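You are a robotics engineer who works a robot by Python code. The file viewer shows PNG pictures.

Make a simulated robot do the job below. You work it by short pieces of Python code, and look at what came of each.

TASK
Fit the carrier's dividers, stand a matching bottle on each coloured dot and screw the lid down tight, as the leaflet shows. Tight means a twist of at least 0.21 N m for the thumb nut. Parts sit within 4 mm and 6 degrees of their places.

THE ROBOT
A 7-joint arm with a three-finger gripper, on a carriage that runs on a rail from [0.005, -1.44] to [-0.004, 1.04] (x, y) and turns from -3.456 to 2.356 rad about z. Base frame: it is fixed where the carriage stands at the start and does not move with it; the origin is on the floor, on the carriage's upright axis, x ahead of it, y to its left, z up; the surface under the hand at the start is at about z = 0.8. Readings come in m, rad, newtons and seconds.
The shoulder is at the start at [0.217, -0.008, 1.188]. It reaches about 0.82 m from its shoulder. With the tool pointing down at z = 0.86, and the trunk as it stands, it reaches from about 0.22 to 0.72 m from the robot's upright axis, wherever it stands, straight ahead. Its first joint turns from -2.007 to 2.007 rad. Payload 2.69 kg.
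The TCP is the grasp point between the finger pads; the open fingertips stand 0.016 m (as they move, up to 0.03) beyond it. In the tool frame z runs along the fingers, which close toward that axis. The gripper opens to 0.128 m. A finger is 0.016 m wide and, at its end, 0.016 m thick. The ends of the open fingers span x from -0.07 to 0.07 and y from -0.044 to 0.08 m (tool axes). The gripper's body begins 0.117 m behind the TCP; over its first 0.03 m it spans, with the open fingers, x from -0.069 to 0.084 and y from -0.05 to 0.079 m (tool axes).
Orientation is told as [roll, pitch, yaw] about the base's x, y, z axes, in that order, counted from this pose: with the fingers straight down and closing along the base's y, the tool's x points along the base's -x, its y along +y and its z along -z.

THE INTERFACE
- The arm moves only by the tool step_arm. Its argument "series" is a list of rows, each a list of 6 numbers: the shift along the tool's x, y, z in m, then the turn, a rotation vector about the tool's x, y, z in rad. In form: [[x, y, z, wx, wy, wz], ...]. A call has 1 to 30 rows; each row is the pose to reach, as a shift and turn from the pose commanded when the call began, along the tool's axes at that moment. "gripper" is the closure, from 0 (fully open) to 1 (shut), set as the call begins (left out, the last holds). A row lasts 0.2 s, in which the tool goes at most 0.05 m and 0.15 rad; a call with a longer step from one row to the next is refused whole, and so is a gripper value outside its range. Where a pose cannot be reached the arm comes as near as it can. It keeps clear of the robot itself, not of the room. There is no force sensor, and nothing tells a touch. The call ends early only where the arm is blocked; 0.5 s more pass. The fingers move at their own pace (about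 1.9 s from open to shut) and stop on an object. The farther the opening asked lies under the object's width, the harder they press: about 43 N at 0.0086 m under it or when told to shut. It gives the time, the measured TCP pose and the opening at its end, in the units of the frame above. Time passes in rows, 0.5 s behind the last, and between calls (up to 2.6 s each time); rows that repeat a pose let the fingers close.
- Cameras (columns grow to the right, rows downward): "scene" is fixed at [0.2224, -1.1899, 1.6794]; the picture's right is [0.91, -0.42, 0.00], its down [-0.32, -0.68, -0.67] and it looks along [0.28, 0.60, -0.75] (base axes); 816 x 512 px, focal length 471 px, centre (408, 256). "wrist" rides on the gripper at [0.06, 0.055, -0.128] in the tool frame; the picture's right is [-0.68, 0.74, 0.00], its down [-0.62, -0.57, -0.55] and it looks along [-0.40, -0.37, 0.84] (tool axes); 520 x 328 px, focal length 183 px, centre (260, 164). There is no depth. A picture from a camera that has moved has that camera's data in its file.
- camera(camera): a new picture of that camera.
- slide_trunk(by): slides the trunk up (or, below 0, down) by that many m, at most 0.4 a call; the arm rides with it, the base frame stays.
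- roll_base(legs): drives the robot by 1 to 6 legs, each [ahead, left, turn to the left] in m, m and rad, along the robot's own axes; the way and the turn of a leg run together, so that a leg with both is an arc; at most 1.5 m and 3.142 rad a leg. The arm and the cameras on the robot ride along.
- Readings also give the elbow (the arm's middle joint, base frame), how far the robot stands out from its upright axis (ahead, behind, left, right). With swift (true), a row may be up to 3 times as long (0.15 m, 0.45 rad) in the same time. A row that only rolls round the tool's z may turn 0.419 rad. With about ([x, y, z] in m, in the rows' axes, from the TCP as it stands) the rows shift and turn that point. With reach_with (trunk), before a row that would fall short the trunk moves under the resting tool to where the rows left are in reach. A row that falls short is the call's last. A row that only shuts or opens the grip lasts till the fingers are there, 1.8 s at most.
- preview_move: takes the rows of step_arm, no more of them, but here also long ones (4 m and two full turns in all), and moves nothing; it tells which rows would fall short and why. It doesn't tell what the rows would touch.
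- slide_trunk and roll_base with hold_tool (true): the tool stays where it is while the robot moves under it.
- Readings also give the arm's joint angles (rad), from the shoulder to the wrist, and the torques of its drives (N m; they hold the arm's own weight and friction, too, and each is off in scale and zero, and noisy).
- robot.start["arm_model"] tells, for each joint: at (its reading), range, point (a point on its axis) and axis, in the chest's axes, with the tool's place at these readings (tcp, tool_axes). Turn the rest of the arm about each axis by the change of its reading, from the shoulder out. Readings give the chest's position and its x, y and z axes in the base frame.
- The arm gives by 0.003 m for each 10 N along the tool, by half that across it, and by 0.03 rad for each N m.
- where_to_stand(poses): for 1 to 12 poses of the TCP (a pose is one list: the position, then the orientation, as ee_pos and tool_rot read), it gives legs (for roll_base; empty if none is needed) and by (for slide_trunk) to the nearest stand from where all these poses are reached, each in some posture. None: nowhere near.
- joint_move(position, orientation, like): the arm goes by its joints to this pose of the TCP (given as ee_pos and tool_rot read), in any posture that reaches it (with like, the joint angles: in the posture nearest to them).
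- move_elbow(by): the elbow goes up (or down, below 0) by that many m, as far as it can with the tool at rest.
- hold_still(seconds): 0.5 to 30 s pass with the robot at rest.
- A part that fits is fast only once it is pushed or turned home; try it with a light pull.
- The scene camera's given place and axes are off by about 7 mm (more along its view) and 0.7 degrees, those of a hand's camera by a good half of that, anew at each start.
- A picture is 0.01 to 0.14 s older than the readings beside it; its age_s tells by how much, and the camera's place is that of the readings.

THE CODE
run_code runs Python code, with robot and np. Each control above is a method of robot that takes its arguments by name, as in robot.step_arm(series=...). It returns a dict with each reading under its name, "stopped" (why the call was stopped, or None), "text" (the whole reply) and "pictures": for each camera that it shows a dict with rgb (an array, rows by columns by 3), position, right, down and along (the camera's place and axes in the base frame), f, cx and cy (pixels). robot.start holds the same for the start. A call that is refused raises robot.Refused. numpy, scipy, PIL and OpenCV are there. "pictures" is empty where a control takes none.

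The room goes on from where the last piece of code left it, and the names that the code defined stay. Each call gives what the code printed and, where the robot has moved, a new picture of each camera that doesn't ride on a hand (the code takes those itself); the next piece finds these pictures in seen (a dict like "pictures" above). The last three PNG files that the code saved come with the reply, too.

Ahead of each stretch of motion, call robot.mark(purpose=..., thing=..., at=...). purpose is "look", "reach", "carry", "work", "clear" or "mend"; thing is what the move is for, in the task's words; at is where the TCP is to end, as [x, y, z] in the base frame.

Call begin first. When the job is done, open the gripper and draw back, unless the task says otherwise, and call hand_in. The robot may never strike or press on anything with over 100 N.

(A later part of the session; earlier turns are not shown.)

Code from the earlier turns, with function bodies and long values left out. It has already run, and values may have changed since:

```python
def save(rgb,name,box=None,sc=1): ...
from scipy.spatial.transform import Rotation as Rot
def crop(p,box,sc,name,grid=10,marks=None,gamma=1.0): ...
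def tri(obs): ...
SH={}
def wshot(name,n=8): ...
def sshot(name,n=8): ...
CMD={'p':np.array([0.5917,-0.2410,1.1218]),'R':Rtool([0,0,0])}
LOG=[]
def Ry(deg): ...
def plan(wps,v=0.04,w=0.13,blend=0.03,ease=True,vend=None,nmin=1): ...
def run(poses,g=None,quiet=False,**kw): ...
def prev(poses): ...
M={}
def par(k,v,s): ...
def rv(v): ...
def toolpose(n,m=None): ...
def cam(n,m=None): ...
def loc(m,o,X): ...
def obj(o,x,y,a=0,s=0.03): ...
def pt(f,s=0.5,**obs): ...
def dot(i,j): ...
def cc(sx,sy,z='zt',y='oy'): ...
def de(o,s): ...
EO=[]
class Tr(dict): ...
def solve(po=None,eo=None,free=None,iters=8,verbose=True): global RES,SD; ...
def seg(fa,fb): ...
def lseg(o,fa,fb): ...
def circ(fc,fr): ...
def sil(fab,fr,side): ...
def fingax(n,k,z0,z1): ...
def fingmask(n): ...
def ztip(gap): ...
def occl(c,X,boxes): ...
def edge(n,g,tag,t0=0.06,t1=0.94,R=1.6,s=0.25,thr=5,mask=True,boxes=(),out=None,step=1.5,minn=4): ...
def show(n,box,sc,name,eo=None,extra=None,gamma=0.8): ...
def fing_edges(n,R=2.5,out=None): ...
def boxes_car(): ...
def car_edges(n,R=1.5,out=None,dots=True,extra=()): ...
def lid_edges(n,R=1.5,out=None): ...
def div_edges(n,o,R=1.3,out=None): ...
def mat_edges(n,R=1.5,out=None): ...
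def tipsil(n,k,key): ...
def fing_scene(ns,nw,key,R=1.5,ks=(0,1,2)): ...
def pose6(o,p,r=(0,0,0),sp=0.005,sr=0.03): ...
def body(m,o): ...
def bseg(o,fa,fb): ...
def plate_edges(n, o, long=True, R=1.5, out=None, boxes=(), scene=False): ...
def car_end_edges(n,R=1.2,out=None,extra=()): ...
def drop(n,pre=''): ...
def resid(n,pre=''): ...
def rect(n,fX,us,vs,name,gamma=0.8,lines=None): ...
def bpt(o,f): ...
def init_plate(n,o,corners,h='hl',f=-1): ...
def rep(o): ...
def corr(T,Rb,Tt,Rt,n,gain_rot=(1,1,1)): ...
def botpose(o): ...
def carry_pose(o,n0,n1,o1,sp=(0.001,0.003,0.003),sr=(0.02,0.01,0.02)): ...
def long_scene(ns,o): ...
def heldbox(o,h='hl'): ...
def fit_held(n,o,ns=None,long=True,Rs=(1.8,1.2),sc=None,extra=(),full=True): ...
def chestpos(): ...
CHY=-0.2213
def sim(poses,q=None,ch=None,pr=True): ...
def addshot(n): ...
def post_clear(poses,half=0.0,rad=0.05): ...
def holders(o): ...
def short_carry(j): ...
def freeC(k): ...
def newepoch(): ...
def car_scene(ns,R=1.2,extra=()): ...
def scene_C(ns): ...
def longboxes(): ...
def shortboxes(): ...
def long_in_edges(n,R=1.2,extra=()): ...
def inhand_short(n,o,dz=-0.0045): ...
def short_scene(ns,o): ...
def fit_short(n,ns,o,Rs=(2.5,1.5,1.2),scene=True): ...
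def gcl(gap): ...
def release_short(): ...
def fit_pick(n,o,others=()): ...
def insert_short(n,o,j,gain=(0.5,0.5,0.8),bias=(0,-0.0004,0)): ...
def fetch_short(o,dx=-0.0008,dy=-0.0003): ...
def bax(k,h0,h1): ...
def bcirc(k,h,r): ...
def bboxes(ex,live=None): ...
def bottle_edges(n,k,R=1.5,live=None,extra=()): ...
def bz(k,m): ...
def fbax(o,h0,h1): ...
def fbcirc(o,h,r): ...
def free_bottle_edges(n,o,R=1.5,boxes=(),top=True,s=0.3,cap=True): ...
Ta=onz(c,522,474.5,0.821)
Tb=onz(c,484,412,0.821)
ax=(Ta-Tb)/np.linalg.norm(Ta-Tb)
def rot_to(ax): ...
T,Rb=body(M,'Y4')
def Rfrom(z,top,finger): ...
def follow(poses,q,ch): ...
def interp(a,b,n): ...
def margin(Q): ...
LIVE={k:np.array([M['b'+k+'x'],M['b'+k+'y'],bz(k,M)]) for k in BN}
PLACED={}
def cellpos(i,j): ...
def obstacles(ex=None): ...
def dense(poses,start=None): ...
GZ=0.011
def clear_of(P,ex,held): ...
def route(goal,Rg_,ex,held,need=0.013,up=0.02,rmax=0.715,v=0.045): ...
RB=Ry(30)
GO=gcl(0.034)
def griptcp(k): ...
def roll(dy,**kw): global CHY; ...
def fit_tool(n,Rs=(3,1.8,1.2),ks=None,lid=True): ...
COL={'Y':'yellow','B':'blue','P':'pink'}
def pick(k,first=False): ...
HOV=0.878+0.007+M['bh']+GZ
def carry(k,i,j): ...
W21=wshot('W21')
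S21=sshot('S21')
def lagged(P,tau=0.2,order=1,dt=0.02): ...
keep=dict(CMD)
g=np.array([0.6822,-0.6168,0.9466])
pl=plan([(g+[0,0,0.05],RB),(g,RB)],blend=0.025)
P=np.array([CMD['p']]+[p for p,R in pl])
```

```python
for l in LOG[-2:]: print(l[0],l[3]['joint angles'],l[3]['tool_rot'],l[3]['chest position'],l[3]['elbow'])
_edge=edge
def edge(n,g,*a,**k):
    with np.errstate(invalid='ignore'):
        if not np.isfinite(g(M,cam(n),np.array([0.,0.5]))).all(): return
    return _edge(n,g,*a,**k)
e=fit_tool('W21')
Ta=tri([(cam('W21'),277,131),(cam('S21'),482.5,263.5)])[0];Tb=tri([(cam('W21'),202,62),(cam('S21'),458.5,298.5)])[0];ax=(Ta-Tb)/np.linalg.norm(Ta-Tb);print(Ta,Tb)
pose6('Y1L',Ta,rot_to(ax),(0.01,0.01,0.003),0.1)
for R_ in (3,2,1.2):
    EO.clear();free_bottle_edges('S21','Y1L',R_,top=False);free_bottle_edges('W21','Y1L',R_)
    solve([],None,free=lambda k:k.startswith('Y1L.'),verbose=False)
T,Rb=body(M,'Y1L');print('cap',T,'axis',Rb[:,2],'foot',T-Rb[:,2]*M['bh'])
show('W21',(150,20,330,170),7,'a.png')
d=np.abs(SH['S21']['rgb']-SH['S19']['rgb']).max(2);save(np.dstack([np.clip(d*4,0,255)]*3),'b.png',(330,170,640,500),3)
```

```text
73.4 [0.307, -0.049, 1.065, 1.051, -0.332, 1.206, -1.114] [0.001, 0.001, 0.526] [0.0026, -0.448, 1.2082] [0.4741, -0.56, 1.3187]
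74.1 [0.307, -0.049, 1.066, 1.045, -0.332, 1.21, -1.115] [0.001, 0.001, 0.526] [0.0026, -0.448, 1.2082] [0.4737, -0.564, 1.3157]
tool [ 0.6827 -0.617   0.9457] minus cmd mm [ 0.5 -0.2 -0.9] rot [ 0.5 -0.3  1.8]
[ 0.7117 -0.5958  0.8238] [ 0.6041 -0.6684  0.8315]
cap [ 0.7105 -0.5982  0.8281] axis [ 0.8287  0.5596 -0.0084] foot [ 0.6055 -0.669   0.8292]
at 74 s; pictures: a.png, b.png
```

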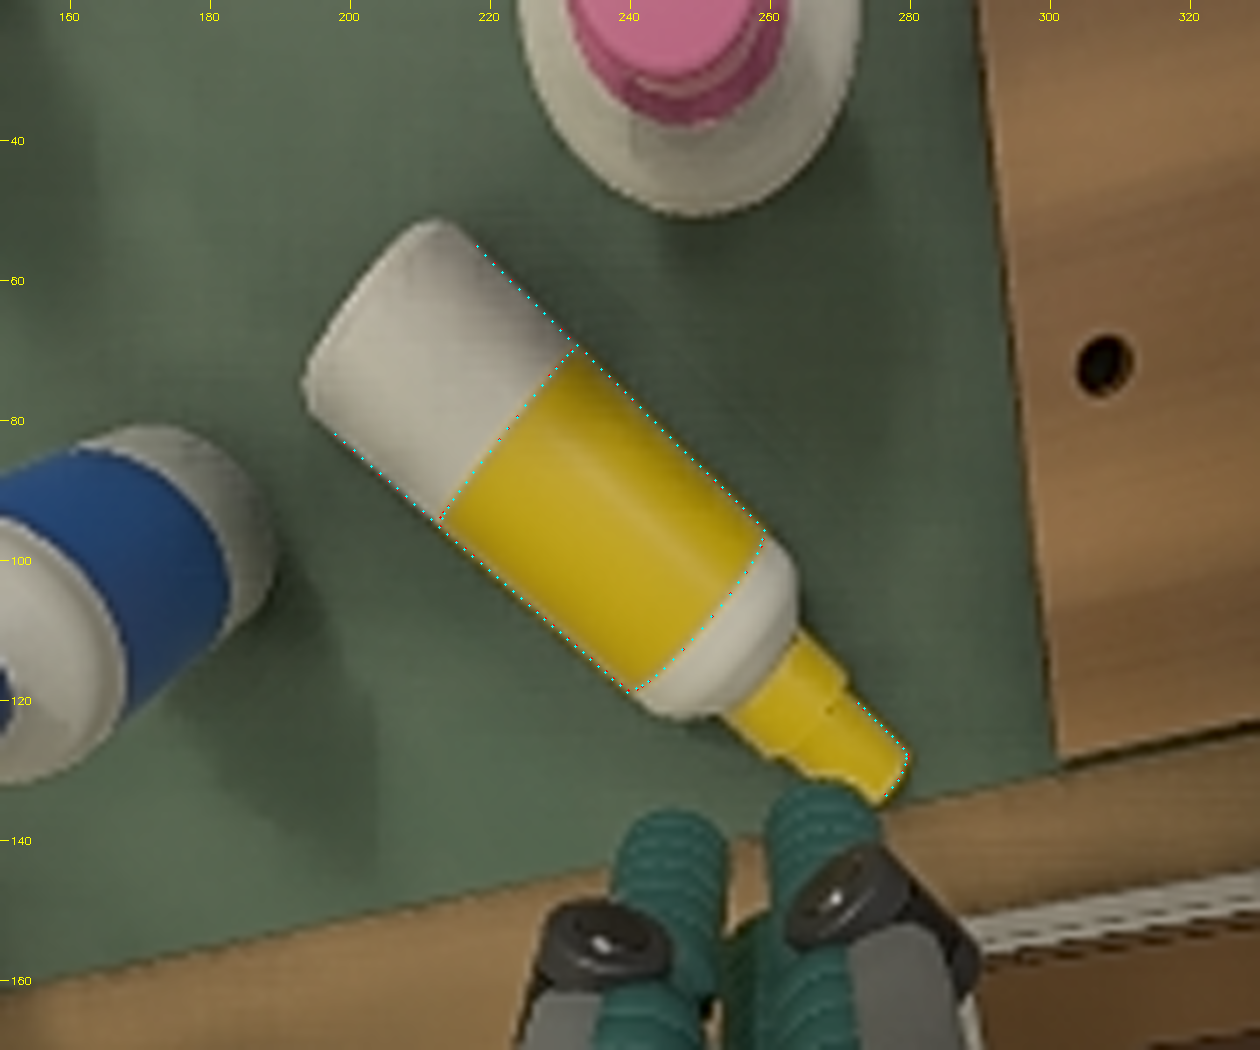

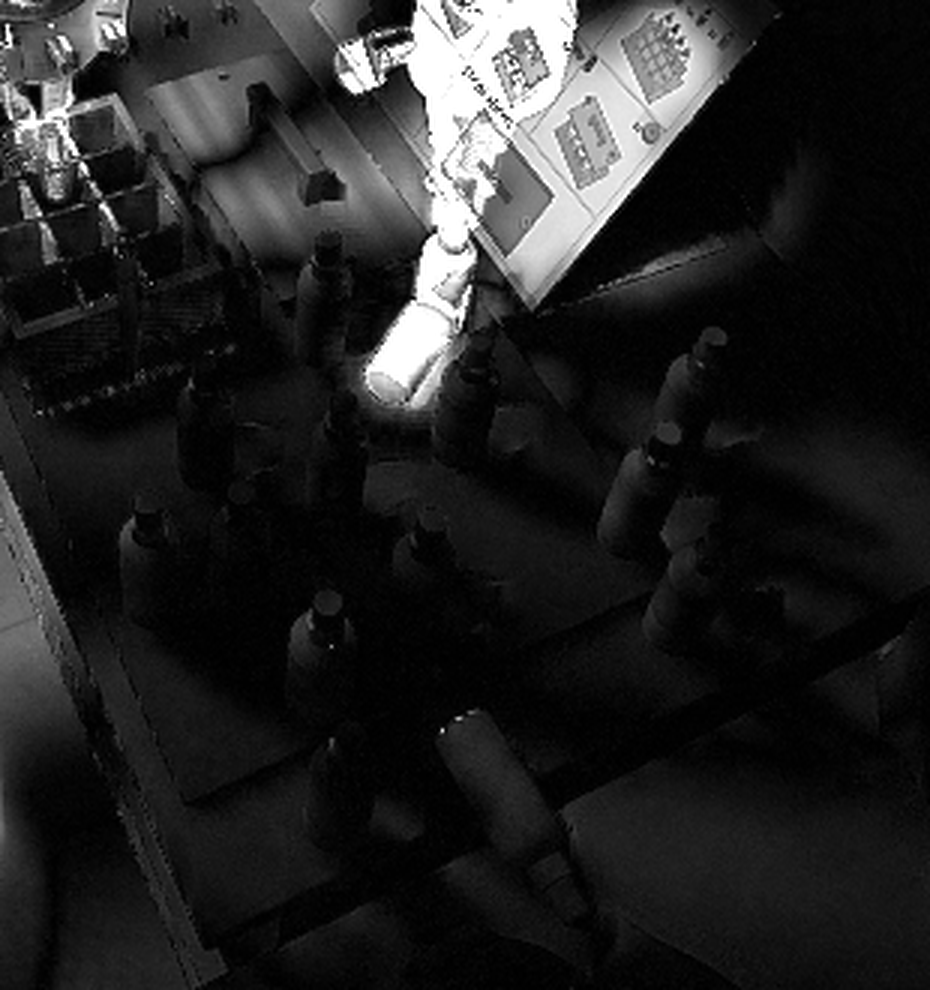

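```python
def plan2(wps,v=0.045,w=0.13,blend=0.03,v0=0.018,v1=0.008,k0=0.5,k1=0.33):
    """like plan, but with a speed that builds up after the start and eases off well ahead of the end"""
    fine=plan(wps,v=0.002,w=0.002*w/v,blend=blend,ease=False)
    fine=[(CMD['p'],CMD['R'])]+fine;N=len(fine)-1;L=N*0.002
    s=0;S=[]
    while s<L-1e-6:
        s+=min(v,v0+k0*s,v1+k1*(L-s));S.append(s)
    S=np.array(S)*L/S[-1];out=[]
    for x in S[:-1]:
        f=x/0.002;i=min(int(f),N-1);a=f-i;U,_,Vt=np.linalg.svd(fine[i][1]*(1-a)+fine[i+1][1]*a);out.append((fine[i][0]*(1-a)+fine[i+1][0]*a,U@Vt))
    return out+[(np.array(wps[-1][0],float),wps[-1][1])]
def lagpaths(pl):
    P=np.array([CMD['p']]+[p for p,R in pl]);return [dense(pl),lagged(P,0.22,1)]
def axis_err(pl,xy,zlim):
    return max((np.linalg.norm(X[:,:2]-xy,axis=1)*(X[:,2]<zlim)*(np.linalg.norm(X[:,:2]-xy,axis=1)<0.05)).max() for X in lagpaths(pl))
GZ=0.029-0.031
RB=Ry(45);GO=gcl(0.040)
g=griptcp('P1');print(g)
robot.mark(purpose='reach',thing='pink bottle',at=list(g))
p0=CMD['p'].copy()
pl=plan2([([p0[0]-0.02,p0[1],1.02],RB),([g[0],g[1],1.02],RB),(g,RB)])
print(len(pl),axis_err(pl,g[:2],0.9356+0.03+0.005),[clear_of(X,'P1',False).min() for X in lagpaths(pl)])
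r=run(pl,g=GO)
W23=wshot('W23');addshot('W23');S23=sshot('S23')
crop(W23,(190,70,330,220),8,'c.png',20,gamma=0.8);crop(S23,(400,200,490,300),10,'b.png',10,gamma=0.75)
```

```text
[ 0.5842 -0.6029  0.9336]
9 0.004568784627452054 [np.float64(0.06436986386002239), np.float64(0.06436986386002239)]
t 76.3 pos [ 0.585  -0.6026  0.9327] rot [ 0.003 -0.003  0.784] gap 0.0401 stop None
  q [ 0.375 -0.115  0.791  1.747 -0.176  0.705 -1.23 ] tau [  1.38   0.05 -15.76  -5.28   0.34   0.08  -0.07] base [0.003, -0.4456, -0.002] chest [0.0024, -0.448, 1.2082]
  err mm [ 0.8  0.3 -0.9] mrad [ 4.2 -0.  -1.4]
at 76 s; pictures: scene, c.png, b.png
```

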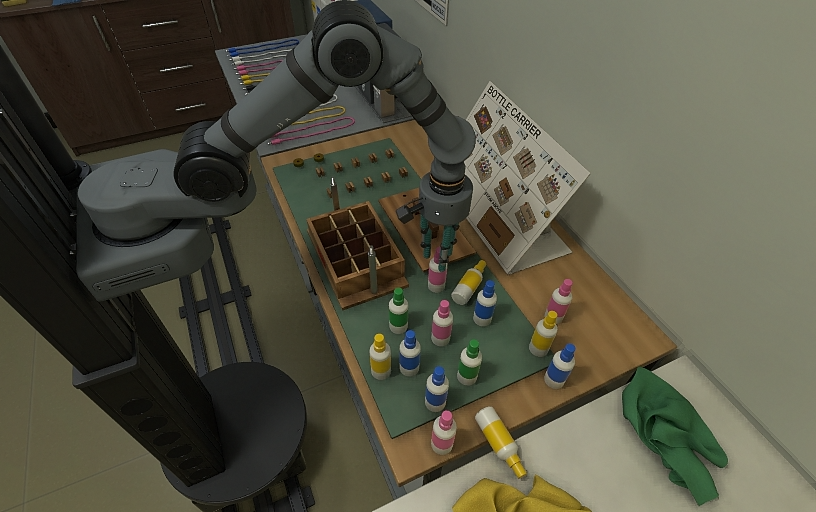

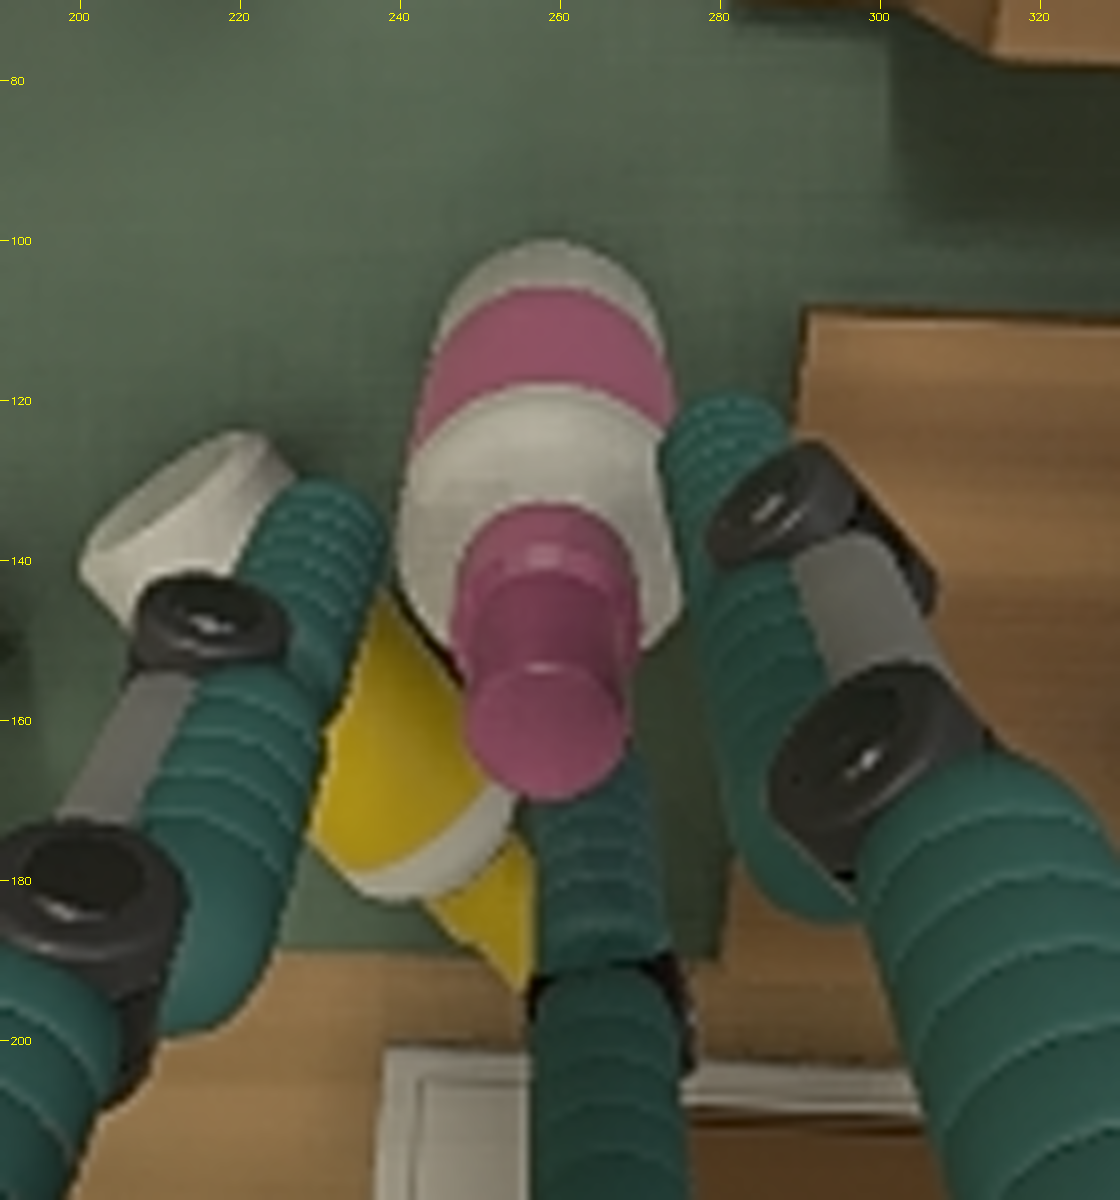

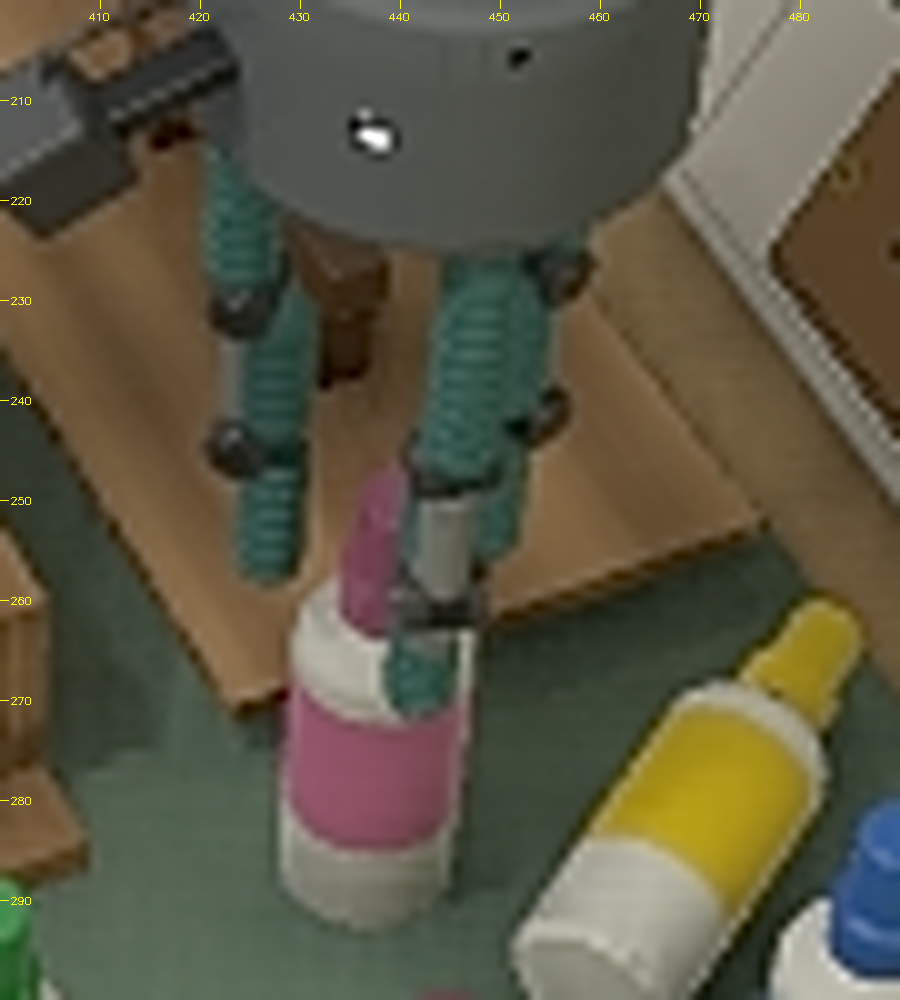

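```python
def held_bottle(n,o,ns=None,Rs=(3,2,1.2),init=None,boxes=(),pr=True):
    t,R=toolpose(n)
    if init is None: pose6(o,t+R@[0,0,GZ],Rot.from_matrix(R@RB.T).as_rotvec()*[1,1,0],(0.002,0.002,0.003),(0.03,0.03,0.0001))
    keep=list(EO)
    for R_ in Rs:
        EO.clear();free_bottle_edges(n,o,R_,boxes=boxes,cap=False)
        c=cam(n);T,Rb=body(M,o);cl=Rb.T@(c['position']-T);a=np.arctan2(cl[1],cl[0])/2/np.pi
        _edge(n,fbcirc(o,'bh','rc'),o+'top2',a-.2,a+.2,R=R_,mask=False,step=1,s=0.3)
        _edge(n,fbcirc(o,'hcol0','rcol'),o+'c0',a-.08,a+.08,R=R_,mask=False,step=1,s=0.3)
        if ns: free_bottle_edges(ns,o,min(R_,1.5),top=False,cap=False,boxes=boxes,s=0.4)
        solve([],None,free=lambda k:k.startswith(o+'.'),verbose=False)
    T,Rb=body(M,o);F=T-Rb[:,2]*M['bh']
    if pr: print(o,'cap-tool mm',((T-t)*1000).round(1),'tilt mrad',(Rb[:2,2]*1000).round(0),'foot',F)
    EO[:0]=keep
    return T,Rb,F
e=fit_tool('W23',ks=[k for k in LIVE if k!='P1']);held_bottle('W23','h23','S23');print(LIVE['P1'])
hold=[(CMD['p'],CMD['R'])]
r=run(hold,g=gcl(0.0255),quiet=True);print(r['t'],r['finger_gap'],r['joint angles'])
W24=wshot('W24');addshot('W24');held_bottle('W24','h24')
r=run(hold,g=gcl(0.0205),quiet=True);print(r['t'],r['finger_gap'],r['joint angles'])
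W25=wshot('W25');addshot('W25');S25=sshot('S25');held_bottle('W25','h25','S25')
show('W25',(190,70,330,220),8,'c.png');show('S25',(400,200,490,300),10,'b.png')
```

```text
tool [ 0.5851 -0.603   0.9334] minus cmd mm [ 0.9 -0.  -0.3] rot [ 3.8  0.9 -1. ]
h23 cap-tool mm [-0.4  0.   2.2] tilt mrad [ 5. -1.] foot [ 0.5841 -0.6028  0.8089]
[ 0.5842 -0.6029  0.809 ]
77.1 0.0253 [0.375, -0.115, 0.789, 1.747, -0.176, 0.705, -1.229]
h24 cap-tool mm [-1.1  0.1  3.1] tilt mrad [ 2. -1.] foot [ 0.5839 -0.6026  0.8097]
77.9 0.0229 [0.375, -0.115, 0.789, 1.747, -0.176, 0.703, -1.229]
h25 cap-tool mm [0.3 0.1 2.4] tilt mrad [12. -1.] foot [ 0.5839 -0.6027  0.809 ]
at 78 s; pictures: scene, c.png, b.png
```

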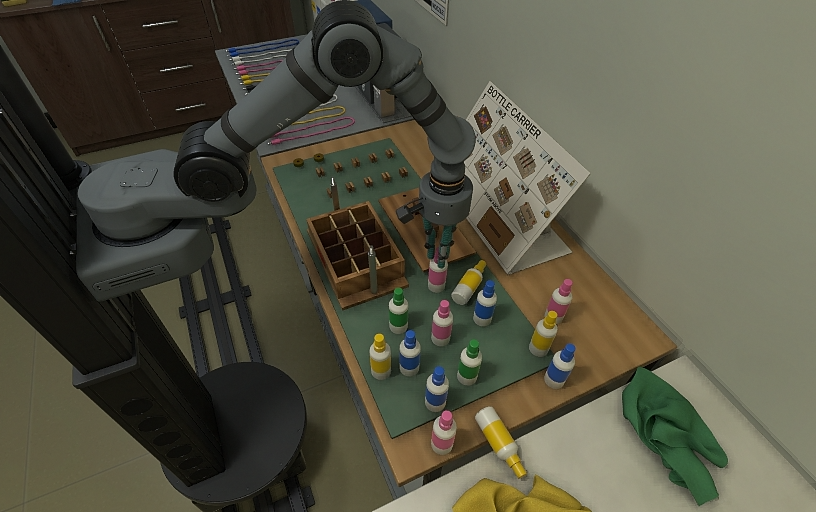

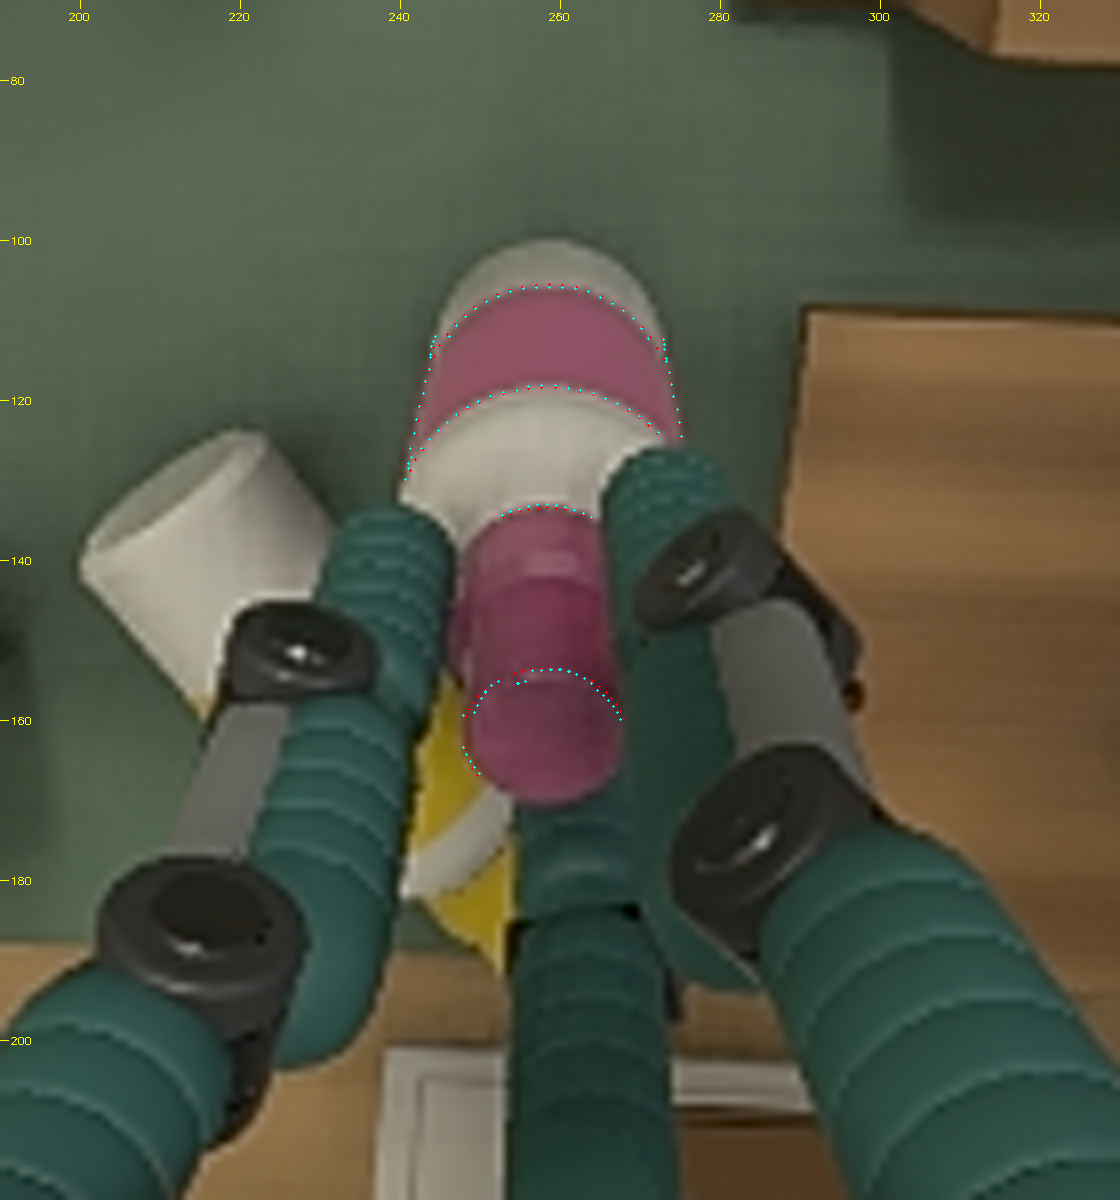

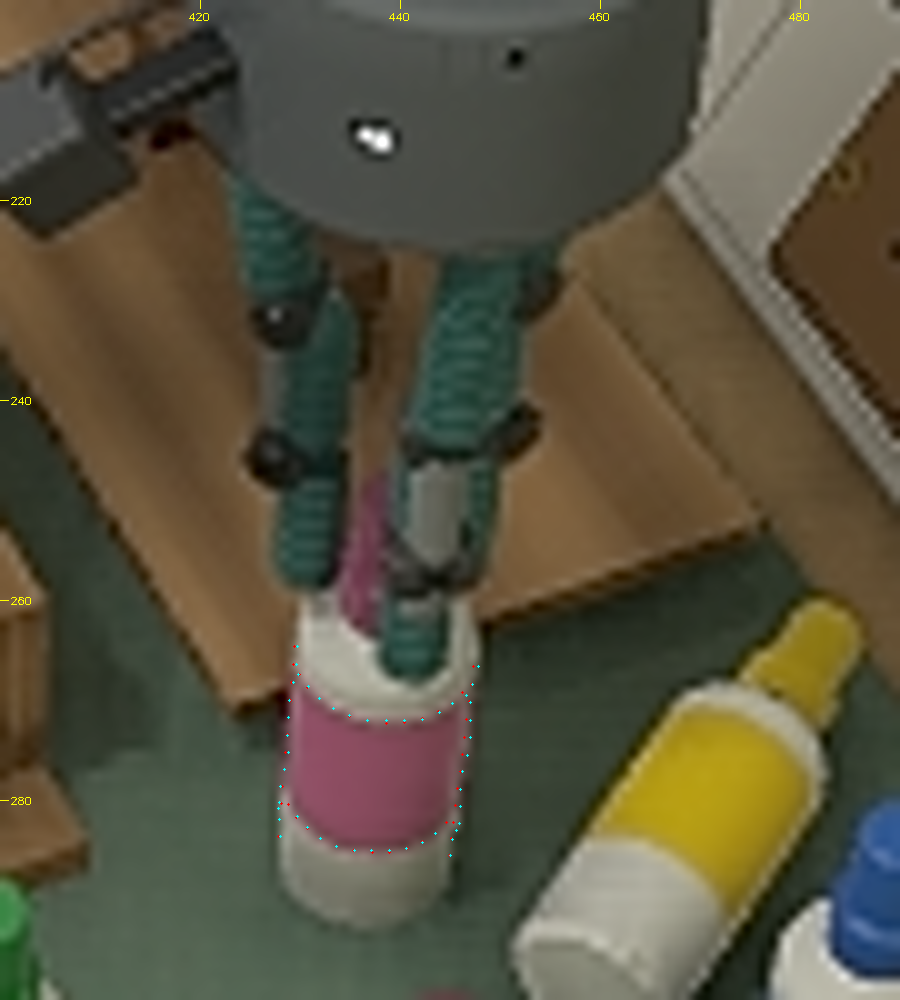

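```python
LYING={'Y1':'Y1L','Y4':'Y4'}
_obst=obstacles
def obstacles(ex=None):
    O=list(_obst(ex))
    for k,o in LYING.items():
        if k==ex: continue
        T,Rb=body(M,o)
        for s in (0.01,0.04,0.06,0.085,0.11): p=T-Rb[:,2]*s;O.append((p[0],p[1],0.022,p[2]+0.02))
    return np.array(O)
def route(goal,Rg_,ex,held,need=0.014,up=0.03,rmax=0.715,leave=None,enter=None,tol=0.0035,**kw):
    """lowest rounded arch to the goal that keeps clear of everything, also with the arm's lag.
    leave / enter: TCP height under which the hand must stay on the start's / goal's upright"""
    p0=CMD['p'].copy();R0=CMD['R'];d=goal[:2]-p0[:2];L=np.linalg.norm(d);nrm=np.array([-d[1],d[0]])/L
    base=np.array([0,CHY]);cand=[]
    for z1 in np.arange(p0[2]+up,1.16,0.015):
      for z2 in np.arange(goal[2]+0.02,1.18,0.015):
        for side in (0,0.03,-0.03,0.06,-0.06,0.09,-0.09):
            w=[np.r_[p0[:2],z1],np.r_[p0[:2]+d/2+nrm*side,max(z1,z2)+0.003],np.r_[goal[:2],z2],goal]
            cand.append((np.linalg.norm(np.diff([p0]+w,axis=0),axis=1).sum()+0.5*abs(side),w))
    cand.sort(key=lambda a:a[0])
    def ok(P,strict=True):
        g=clear_of(P,ex,held);da=np.linalg.norm(P[:,:2]-p0[:2],axis=1);db=np.linalg.norm(P[:,:2]-goal[:2],axis=1)
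        lim=np.minimum(np.minimum(need,max(min(g[0],need)-0.003,-1)+np.maximum(da-0.003,0)*0.8),min(g[-1],need)-0.003+np.maximum(db-0.003,0)*0.8)
        o=(g>=lim).all()
        if leave is not None: o&=not((da>tol)&(da<0.06)&(P[:,2]<leave)).any()
        if enter is not None: o&=not((db>tol)&(db<0.06)&(P[:,2]<enter)).any()
        return o,g
    tries=0
    for cost,w in cand:
        if leave is not None and w[0][2]<leave+0.03: continue
        if enter is not None and w[2][2]<enter+0.03: continue
        if np.linalg.norm(w[1][:2]-base)>rmax: continue
        P=np.array([p0]+w);P=np.vstack([a+np.outer(np.linspace(0,1,20),b-a) for a,b in zip(P[:-1],P[1:])])
        if not ok(P)[0]: continue
        # quick test on positions only
        Q=quick(w,p0)
        if not(ok(np.vstack([a+np.outer(np.linspace(0,1,6),b-a) for a,b in zip(Q[:-1],Q[1:])]))[0] and ok(lagged(Q,0.22))[0]): continue
        pl=plan2([(w[0],R0),(w[1],rv(Rot.from_matrix(Rg_@R0.T).as_rotvec()/2)@R0),(w[2],Rg_),(goal,Rg_)],**kw)
        res=[ok(X) for X in lagpaths(pl)]
        if all(o for o,g in res): print('route',np.round(w[:3],3).tolist(),'rows',len(pl),'clear',[round(float(g.min()),4) for o,g in res]);return pl
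    raise Exception('no route')
def quick(w,p0,v=0.045,v0=0.018,v1=0.008,k0=0.5,k1=0.33):
    P=np.array([p0]+w);s=np.r_[0,np.cumsum(np.linalg.norm(np.diff(P,axis=0),axis=1))];x=np.arange(0,s[-1],0.002)
    D=np.stack([np.interp(x,s,P[:,i]) for i in range(3)],1);C=np.vstack([0*D[0],np.cumsum(D,0)]);i=np.arange(len(D));h=np.minimum(15,np.minimum(i,len(D)-1-i))
    D=(C[i+h+1]-C[i-h])/(2*h+1)[:,None];D[-1]=P[-1];s=np.r_[0,np.cumsum(np.linalg.norm(np.diff(D,axis=0),axis=1))];L=s[-1];a=0;S=[0]
    while a<L-1e-6: a+=min(v,v0+k0*a,v1+k1*(L-a));S.append(a)
    S=np.array(S)*L/S[-1];return np.stack([np.interp(S,s,D[:,i]) for i in range(3)],1)
HOV=0.878+0.007+M['bh']+GZ
def carry(k,i,j):
    c=cellpos(i,j);robot.mark(purpose='carry',thing=COL[k[0]]+' bottle',at=list(c+[0,0,M['bh']+GZ]))
    pl=route(np.r_[c[:2],HOV],RB,k,True,leave=CMD['p'][2]+0.008)
    del LIVE[k]
    return run(pl)
import time;t0=time.time()
carry('P1',1,-0.5);print(time.time()-t0)
W26=wshot('W26');addshot('W26');S26=sshot('S26')
NS=[26]
def grid_edges(n,R=1.2,extra=()):
    long_in_edges(n,R,extra)
    for j in (-1,0,1):
        for a,b in ((-.068,-.030),(-.020,.020),(.030,.068)):
            for s in (-1,1):
                edge(n,lseg('C',lambda m,s=s,a=a,j=j:[a,j*.05+s*m['th']/2,m['zdt']],lambda m,s=s,b=b,j=j:[b,j*.05+s*m['th']/2,m['zdt']]),f'sd{j}',R=R,boxes=list(extra),s=0.5)
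def botboxes(F):
    out=[]
    for i,p in enumerate(F):
        M.update({f'q{i}x':p[0],f'q{i}y':p[1],f'q{i}a':0.0});out+=[(f'q{i}',[-.0215,-.0215,p[2]],[.0215,.0215,p[2]+.09]),(f'q{i}',[-.012,-.012,p[2]],[.012,.012,p[2]+.128])]
    return out
def fit_hover(n,ns,i,j,o=None):
    o=o or 'h'+n[1:];newepoch();t,R=toolpose(n)
    others=list(PLACED.values())+list(LIVE.values());hb=botboxes([t+[0,0,-GZ-M['bh']]]+others)
    for R_ in (2.5,1.5,1.2):
        EO.clear();car_edges(n,R_,extra=hb,dots=False);car_end_edges(n,min(R_,1.5),extra=hb);car_scene(ns,1.0,extra=hb)
        if R_<2: grid_edges(n,extra=hb)
        solve([],None,free=lambda k:k.startswith(n+'.') or freeC(k),verbose=False)
    T,Rb,F=held_bottle(n,o,ns,boxes=hb[2:]+boxes_car())
    d=cellpos(i,j)-F;print('C',np.array([M['Cx'],M['Cy'],M['Ca']]),'tool-cmd',((toolpose(n)[0]-CMD['p'])*1000).round(1),'cell-foot mm',(d*1000).round(1))
    return T,Rb,F
T,Rb,F=fit_hover('W26','S26',1,-0.5)
show('W26',(130,0,400,230),5,'c.png');show('S26',(295,130,440,315),6,'b.png')
```

```text
route [[0.584, -0.603, 1.009], [0.539, -0.536, 1.033], [0.494, -0.468, 1.03]] rows 9 clear [0.007, 0.007]
t 80.2 pos [ 0.4951 -0.4694  1.0095] rot [ 0.003 -0.003  0.784] gap 0.0229 stop None
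  q [ 0.192 -0.215  0.326  2.26  -0.161  0.646 -0.93 ] tau [  0.9   -0.11 -10.96  -4.63   0.34   0.14  -0.06] base [0.0029, -0.4456, -0.002] chest [0.0028, -0.448, 1.2082]
  err mm [ 1.4 -1.2 -0.1] mrad [ 4.2 -0.  -1.4]
2.3840627670288086
h26 cap-tool mm [0.5 0.  2.1] tilt mrad [13. -1.] foot [ 0.4934 -0.4685  0.8844]
C [ 0.4438 -0.443  -0.0014] tool-cmd [ 0.9 -0.4 -0.6] cell-foot mm [  0.4   0.5 -63.8]
at 80 s; pictures: scene, c.png, b.png
```

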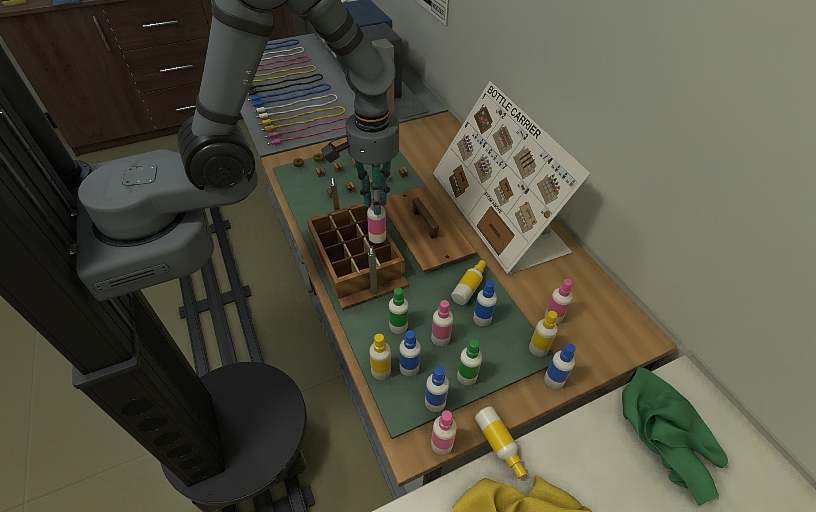

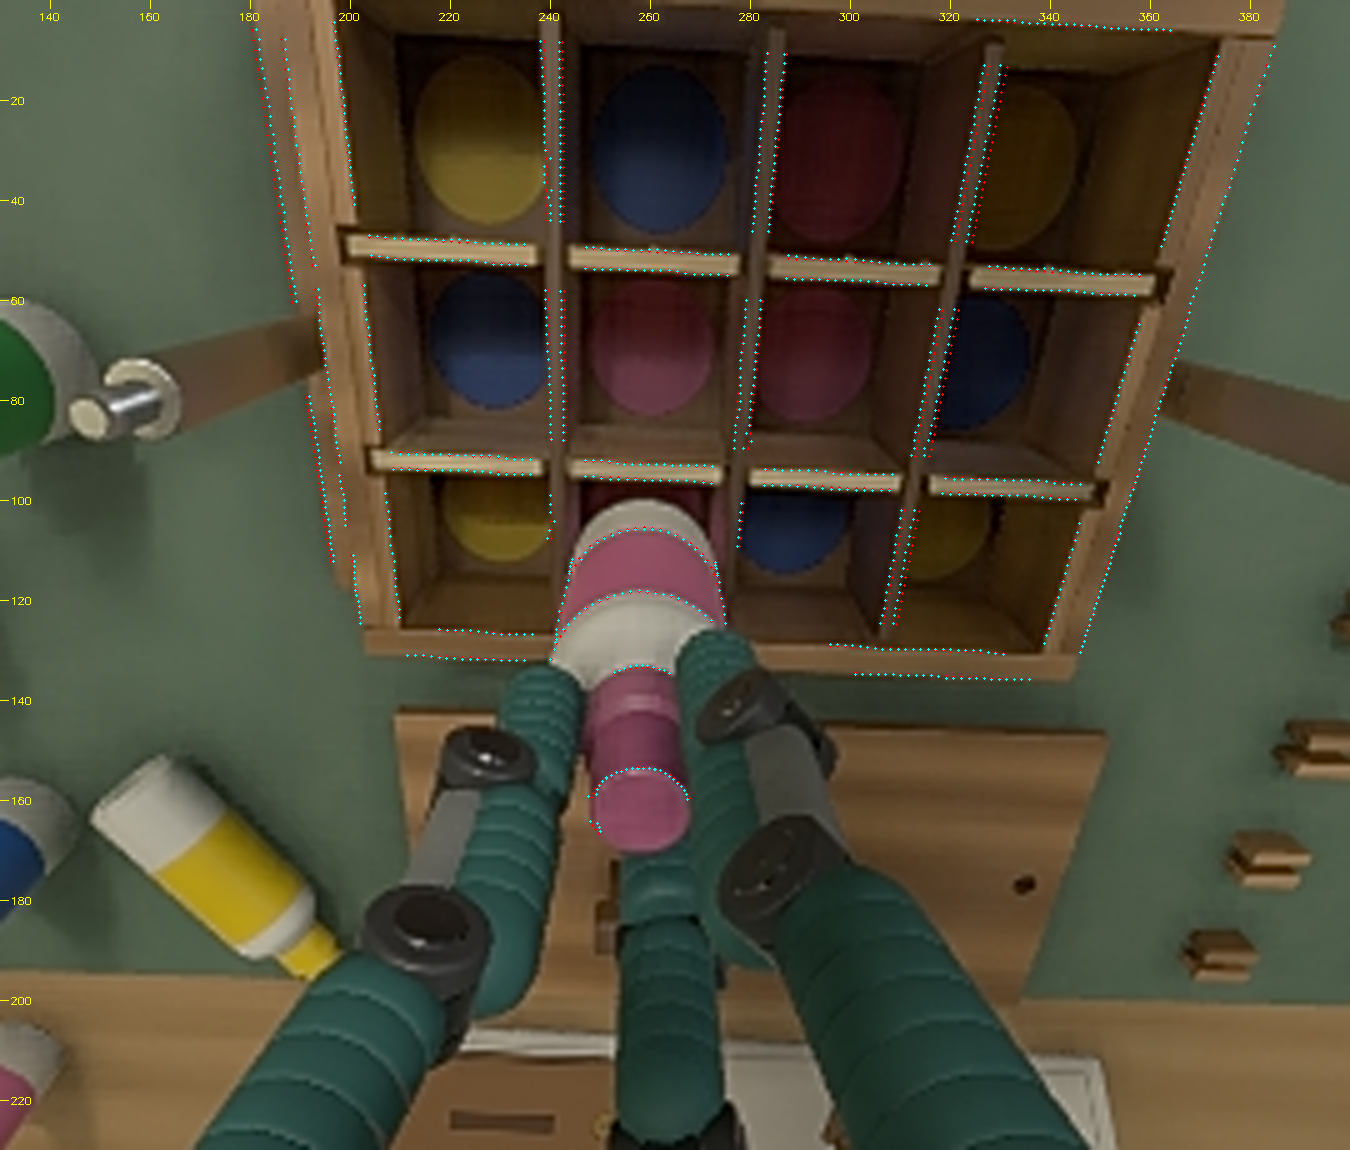

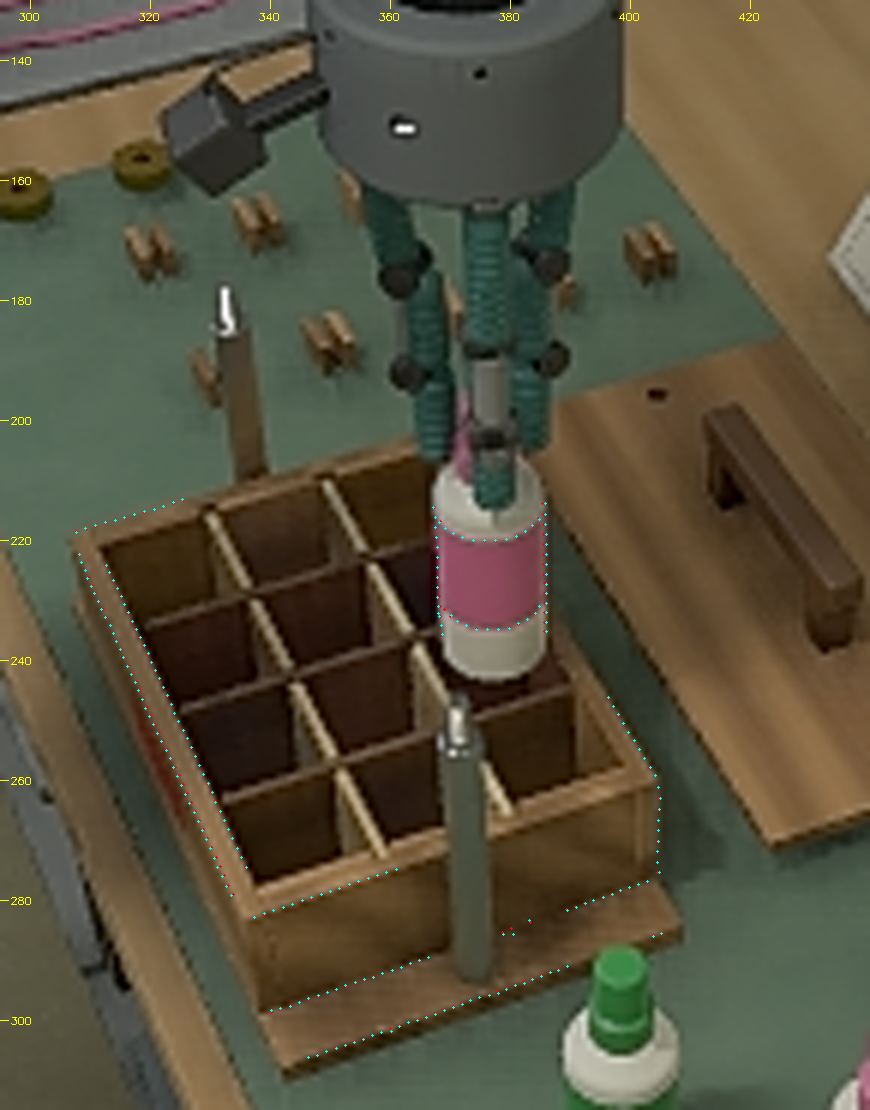

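```python
def place(k,i,j,F,Rb,gain=0.8):
    c=cellpos(i,j);d=c-F;d[:2]=(d[:2]-Rb[:2,2]*0.025)*gain
    assert np.linalg.norm(d[:2])<0.007
    p0=CMD['p'].copy();R0=CMD['R'];D=-d[2]-0.0003
    zs=[0.002,0.010,0.026,0.043,0.055,D-0.002,D] if np.linalg.norm(d[:2])>0.0012 else [0.008,0.024,0.042,0.055,D-0.002,D]
    r=run([(p0+[d[0],d[1],-z],R0) for z in zs])
    assert abs(r['ee_pos'][2]-CMD['p'][2])<0.003
    PLACED[k]=c
def letgo(k):
    p0=CMD['p'].copy();R0=CMD['R'];robot.mark(purpose='clear',thing=COL[k[0]]+' bottle',at=list(p0+[0,0,0.045]))
    r=run([(p0+[0,0,z],R0) for z in (0,0,0.002,0.015,0.033,0.048)],g=gcl(0.0315),quiet=True)
def reach(k,**kw):
    g=griptcp(k);robot.mark(purpose='reach',thing=COL[k[0]]+' bottle',at=list(g))
    pl=route(g,RB,k,False,up=0.005,enter=LIVE[k][2]+M['bh']+0.034,**kw)
    r=run(pl,g=GO);assert np.linalg.norm(np.array(r['ee_pos'])-g)<0.004
def shots(scene=True):
    NS[0]+=1;n='W%d'%NS[0];wshot(n,4);addshot(n);ns=None
    if scene: ns='S%d'%NS[0];sshot(ns,4)
    return n,ns
def grip(k):
    n,ns=shots();fit_tool(n,ks=[a for a in LIVE if a!=k] or ['G1']);T,Rb,F=held_bottle(n,'h'+n[1:],ns)
    d=LIVE[k][:2]-toolpose(n)[0][:2];d2=(T-Rb[:,2]*0.025)[:2]-toolpose(n)[0][:2];print('neck-tool',(d*1000).round(1),(d2*1000).round(1))
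    assert np.linalg.norm(d2)<0.004 and np.linalg.norm(Rb[:2,2])<0.04
    dd=np.r_[d2*0.8,0] if np.linalg.norm(d2)>0.001 else np.zeros(3)
    r=run([(CMD['p']+dd,CMD['R'])]*2,g=gcl(0.0203),quiet=True);print('gap',r['finger_gap'])
    if r['finger_gap']>0.0245: r=run([(CMD['p'],CMD['R'])],quiet=True);print('gap',r['finger_gap'])
    assert 0.0215<r['finger_gap']<0.0245
place('P1',1,-0.5,F,Rb);letgo('P1')
reach('B1')
n,ns=shots();crop(SH[n],(160,60,360,230),5,'c.png',20,gamma=0.8)
```

```text
t 81.9 pos [ 0.4943 -0.4676  0.9466] rot [ 0.003 -0.003  0.784] gap 0.0229 stop None
  q [ 0.187 -0.209  0.529  2.311 -0.077  0.351 -0.86 ] tau [  1.11   0.26 -11.52  -3.33   0.39   0.02   0.04] base [0.003, -0.4456, -0.002] chest [0.0026, -0.448, 1.2082]
  err mm [0.5 0.2 0.5] mrad [ 4.2 -0.  -1.4]
route [[0.494, -0.468, 0.999], [0.564, -0.597, 1.047], [0.635, -0.726, 1.044]] rows 12 clear [0.0169, 0.0169]
t 86.5 pos [ 0.6348 -0.7258  0.9342] rot [ 0.005 -0.003  0.784] gap 0.0404 stop None
  q [ 0.489 -0.045  1.072  1.091 -0.311  1.15  -1.543] tau [  1.02   0.18 -20.07  -6.18   0.37   0.02   0.02] base [0.003, -0.4456, -0.002] chest [0.0026, -0.4463, 1.2077]
  err mm [0.1 0.6 0.6] mrad [ 5.7  1.4 -1.4]
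at 86 s; pictures: scene, c.png
```

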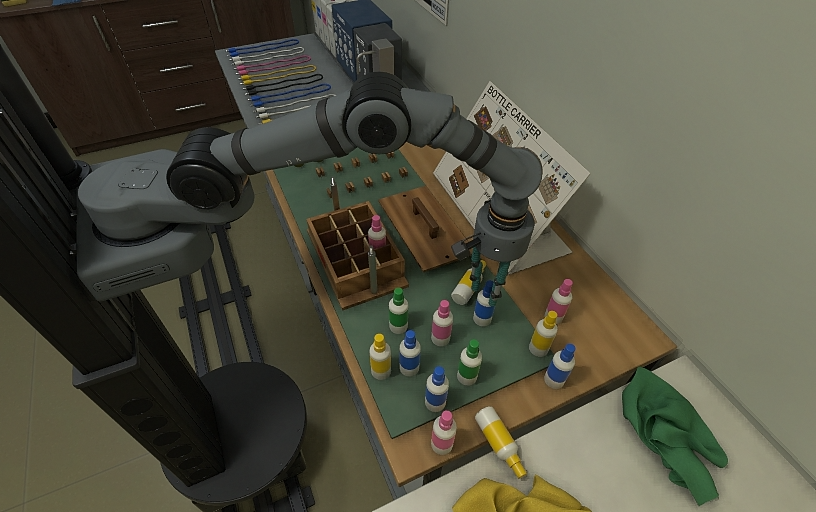

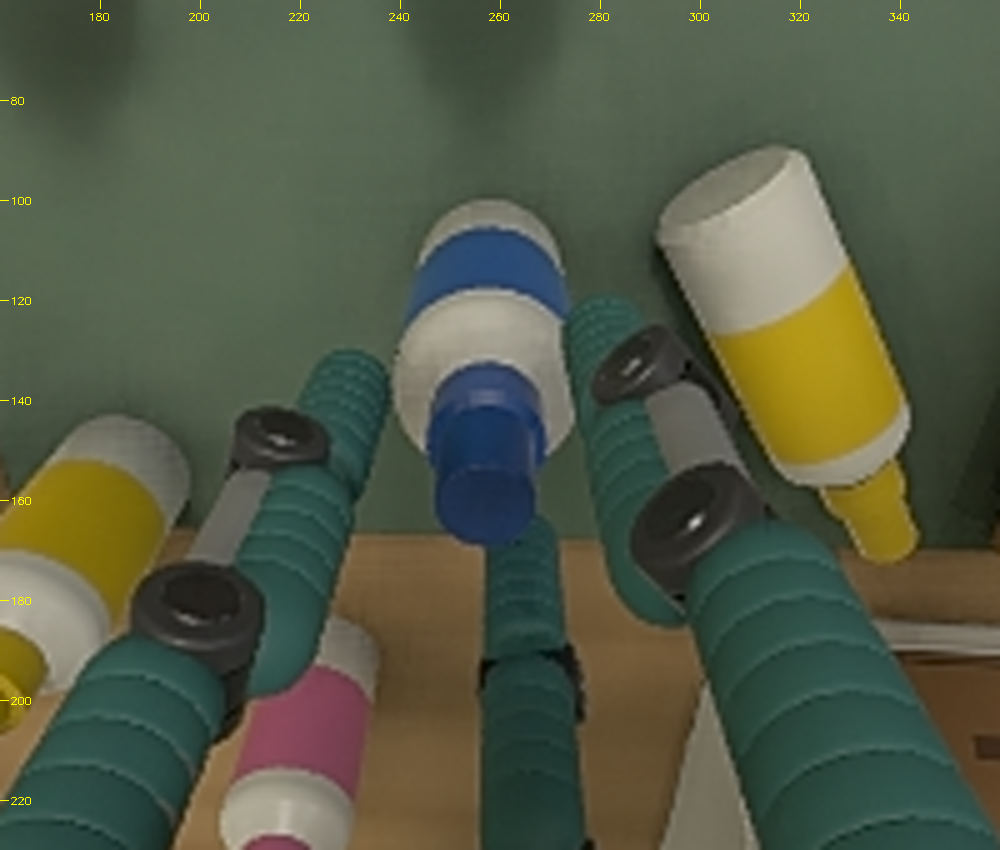

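```python
def grip(k,n=None,ns=None):
    if n is None: n,ns=shots()
    fit_tool(n,ks=[a for a in LIVE if a!=k]);T,Rb,F=held_bottle(n,'h'+n[1:],ns)
    d=LIVE[k][:2]-toolpose(n)[0][:2];d2=(T-Rb[:,2]*0.025)[:2]-toolpose(n)[0][:2];print('neck-tool',(d*1000).round(1),(d2*1000).round(1))
    assert np.linalg.norm(d2)<0.004 and np.linalg.norm(Rb[:2,2])<0.04
    dd=np.r_[d2*0.7,0] if np.linalg.norm(d2)>0.0012 else np.zeros(3)
    r=run([(CMD['p']+dd,CMD['R'])]*2,g=gcl(0.0203),quiet=True);print('gap',r['finger_gap'])
    if r['finger_gap']>0.0245: r=run([(CMD['p'],CMD['R'])],quiet=True);print('gap',r['finger_gap'])
    assert 0.0215<r['finger_gap']<0.0245
grip('B1',n,ns)
carry('B1',1,0.5);n,ns=shots();T,Rb,F=fit_hover(n,ns,1,0.5)
show(n,(130,0,400,230),4,'c.png')
```

```text
tool [ 0.636  -0.7259  0.9331] minus cmd mm [ 1.3  0.5 -0.5] rot [ 5.1  2.4 -1.1]
h27 cap-tool mm [-1.  -0.6  2.6] tilt mrad [ 3. -2.] foot [ 0.6346 -0.7263  0.8091]
neck-tool [-1.3 -0.5] [-1.1 -0.6]
gap 0.023
route [[0.634, -0.727, 0.994], [0.564, -0.572, 1.123], [0.494, -0.418, 1.12]] rows 15 clear [0.007, 0.0071]
t 90.8 pos [ 0.4944 -0.4197  1.0097] rot [ 0.005 -0.003  0.784] gap 0.023 stop None
  q [ 0.096 -0.243  0.33   2.253 -0.159  0.649 -0.808] tau [  1.35  -0.12 -11.02  -4.82   0.35   0.17  -0.11] base [0.003, -0.4456, -0.002] chest [0.0028, -0.4463, 1.2077]
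  err mm [ 0.5 -1.7  0.1] mrad [ 5.7  1.4 -1.4]
h28 cap-tool mm [0.  0.1 2.7] tilt mrad [19.  2.] foot [ 0.4923 -0.4194  0.8855]
C [ 0.4438 -0.4429 -0.0009] tool-cmd [ 0.8 -1.2 -0.3] cell-foot mm [  1.6   1.4 -64.8]
at 91 s; pictures: scene, c.png
```

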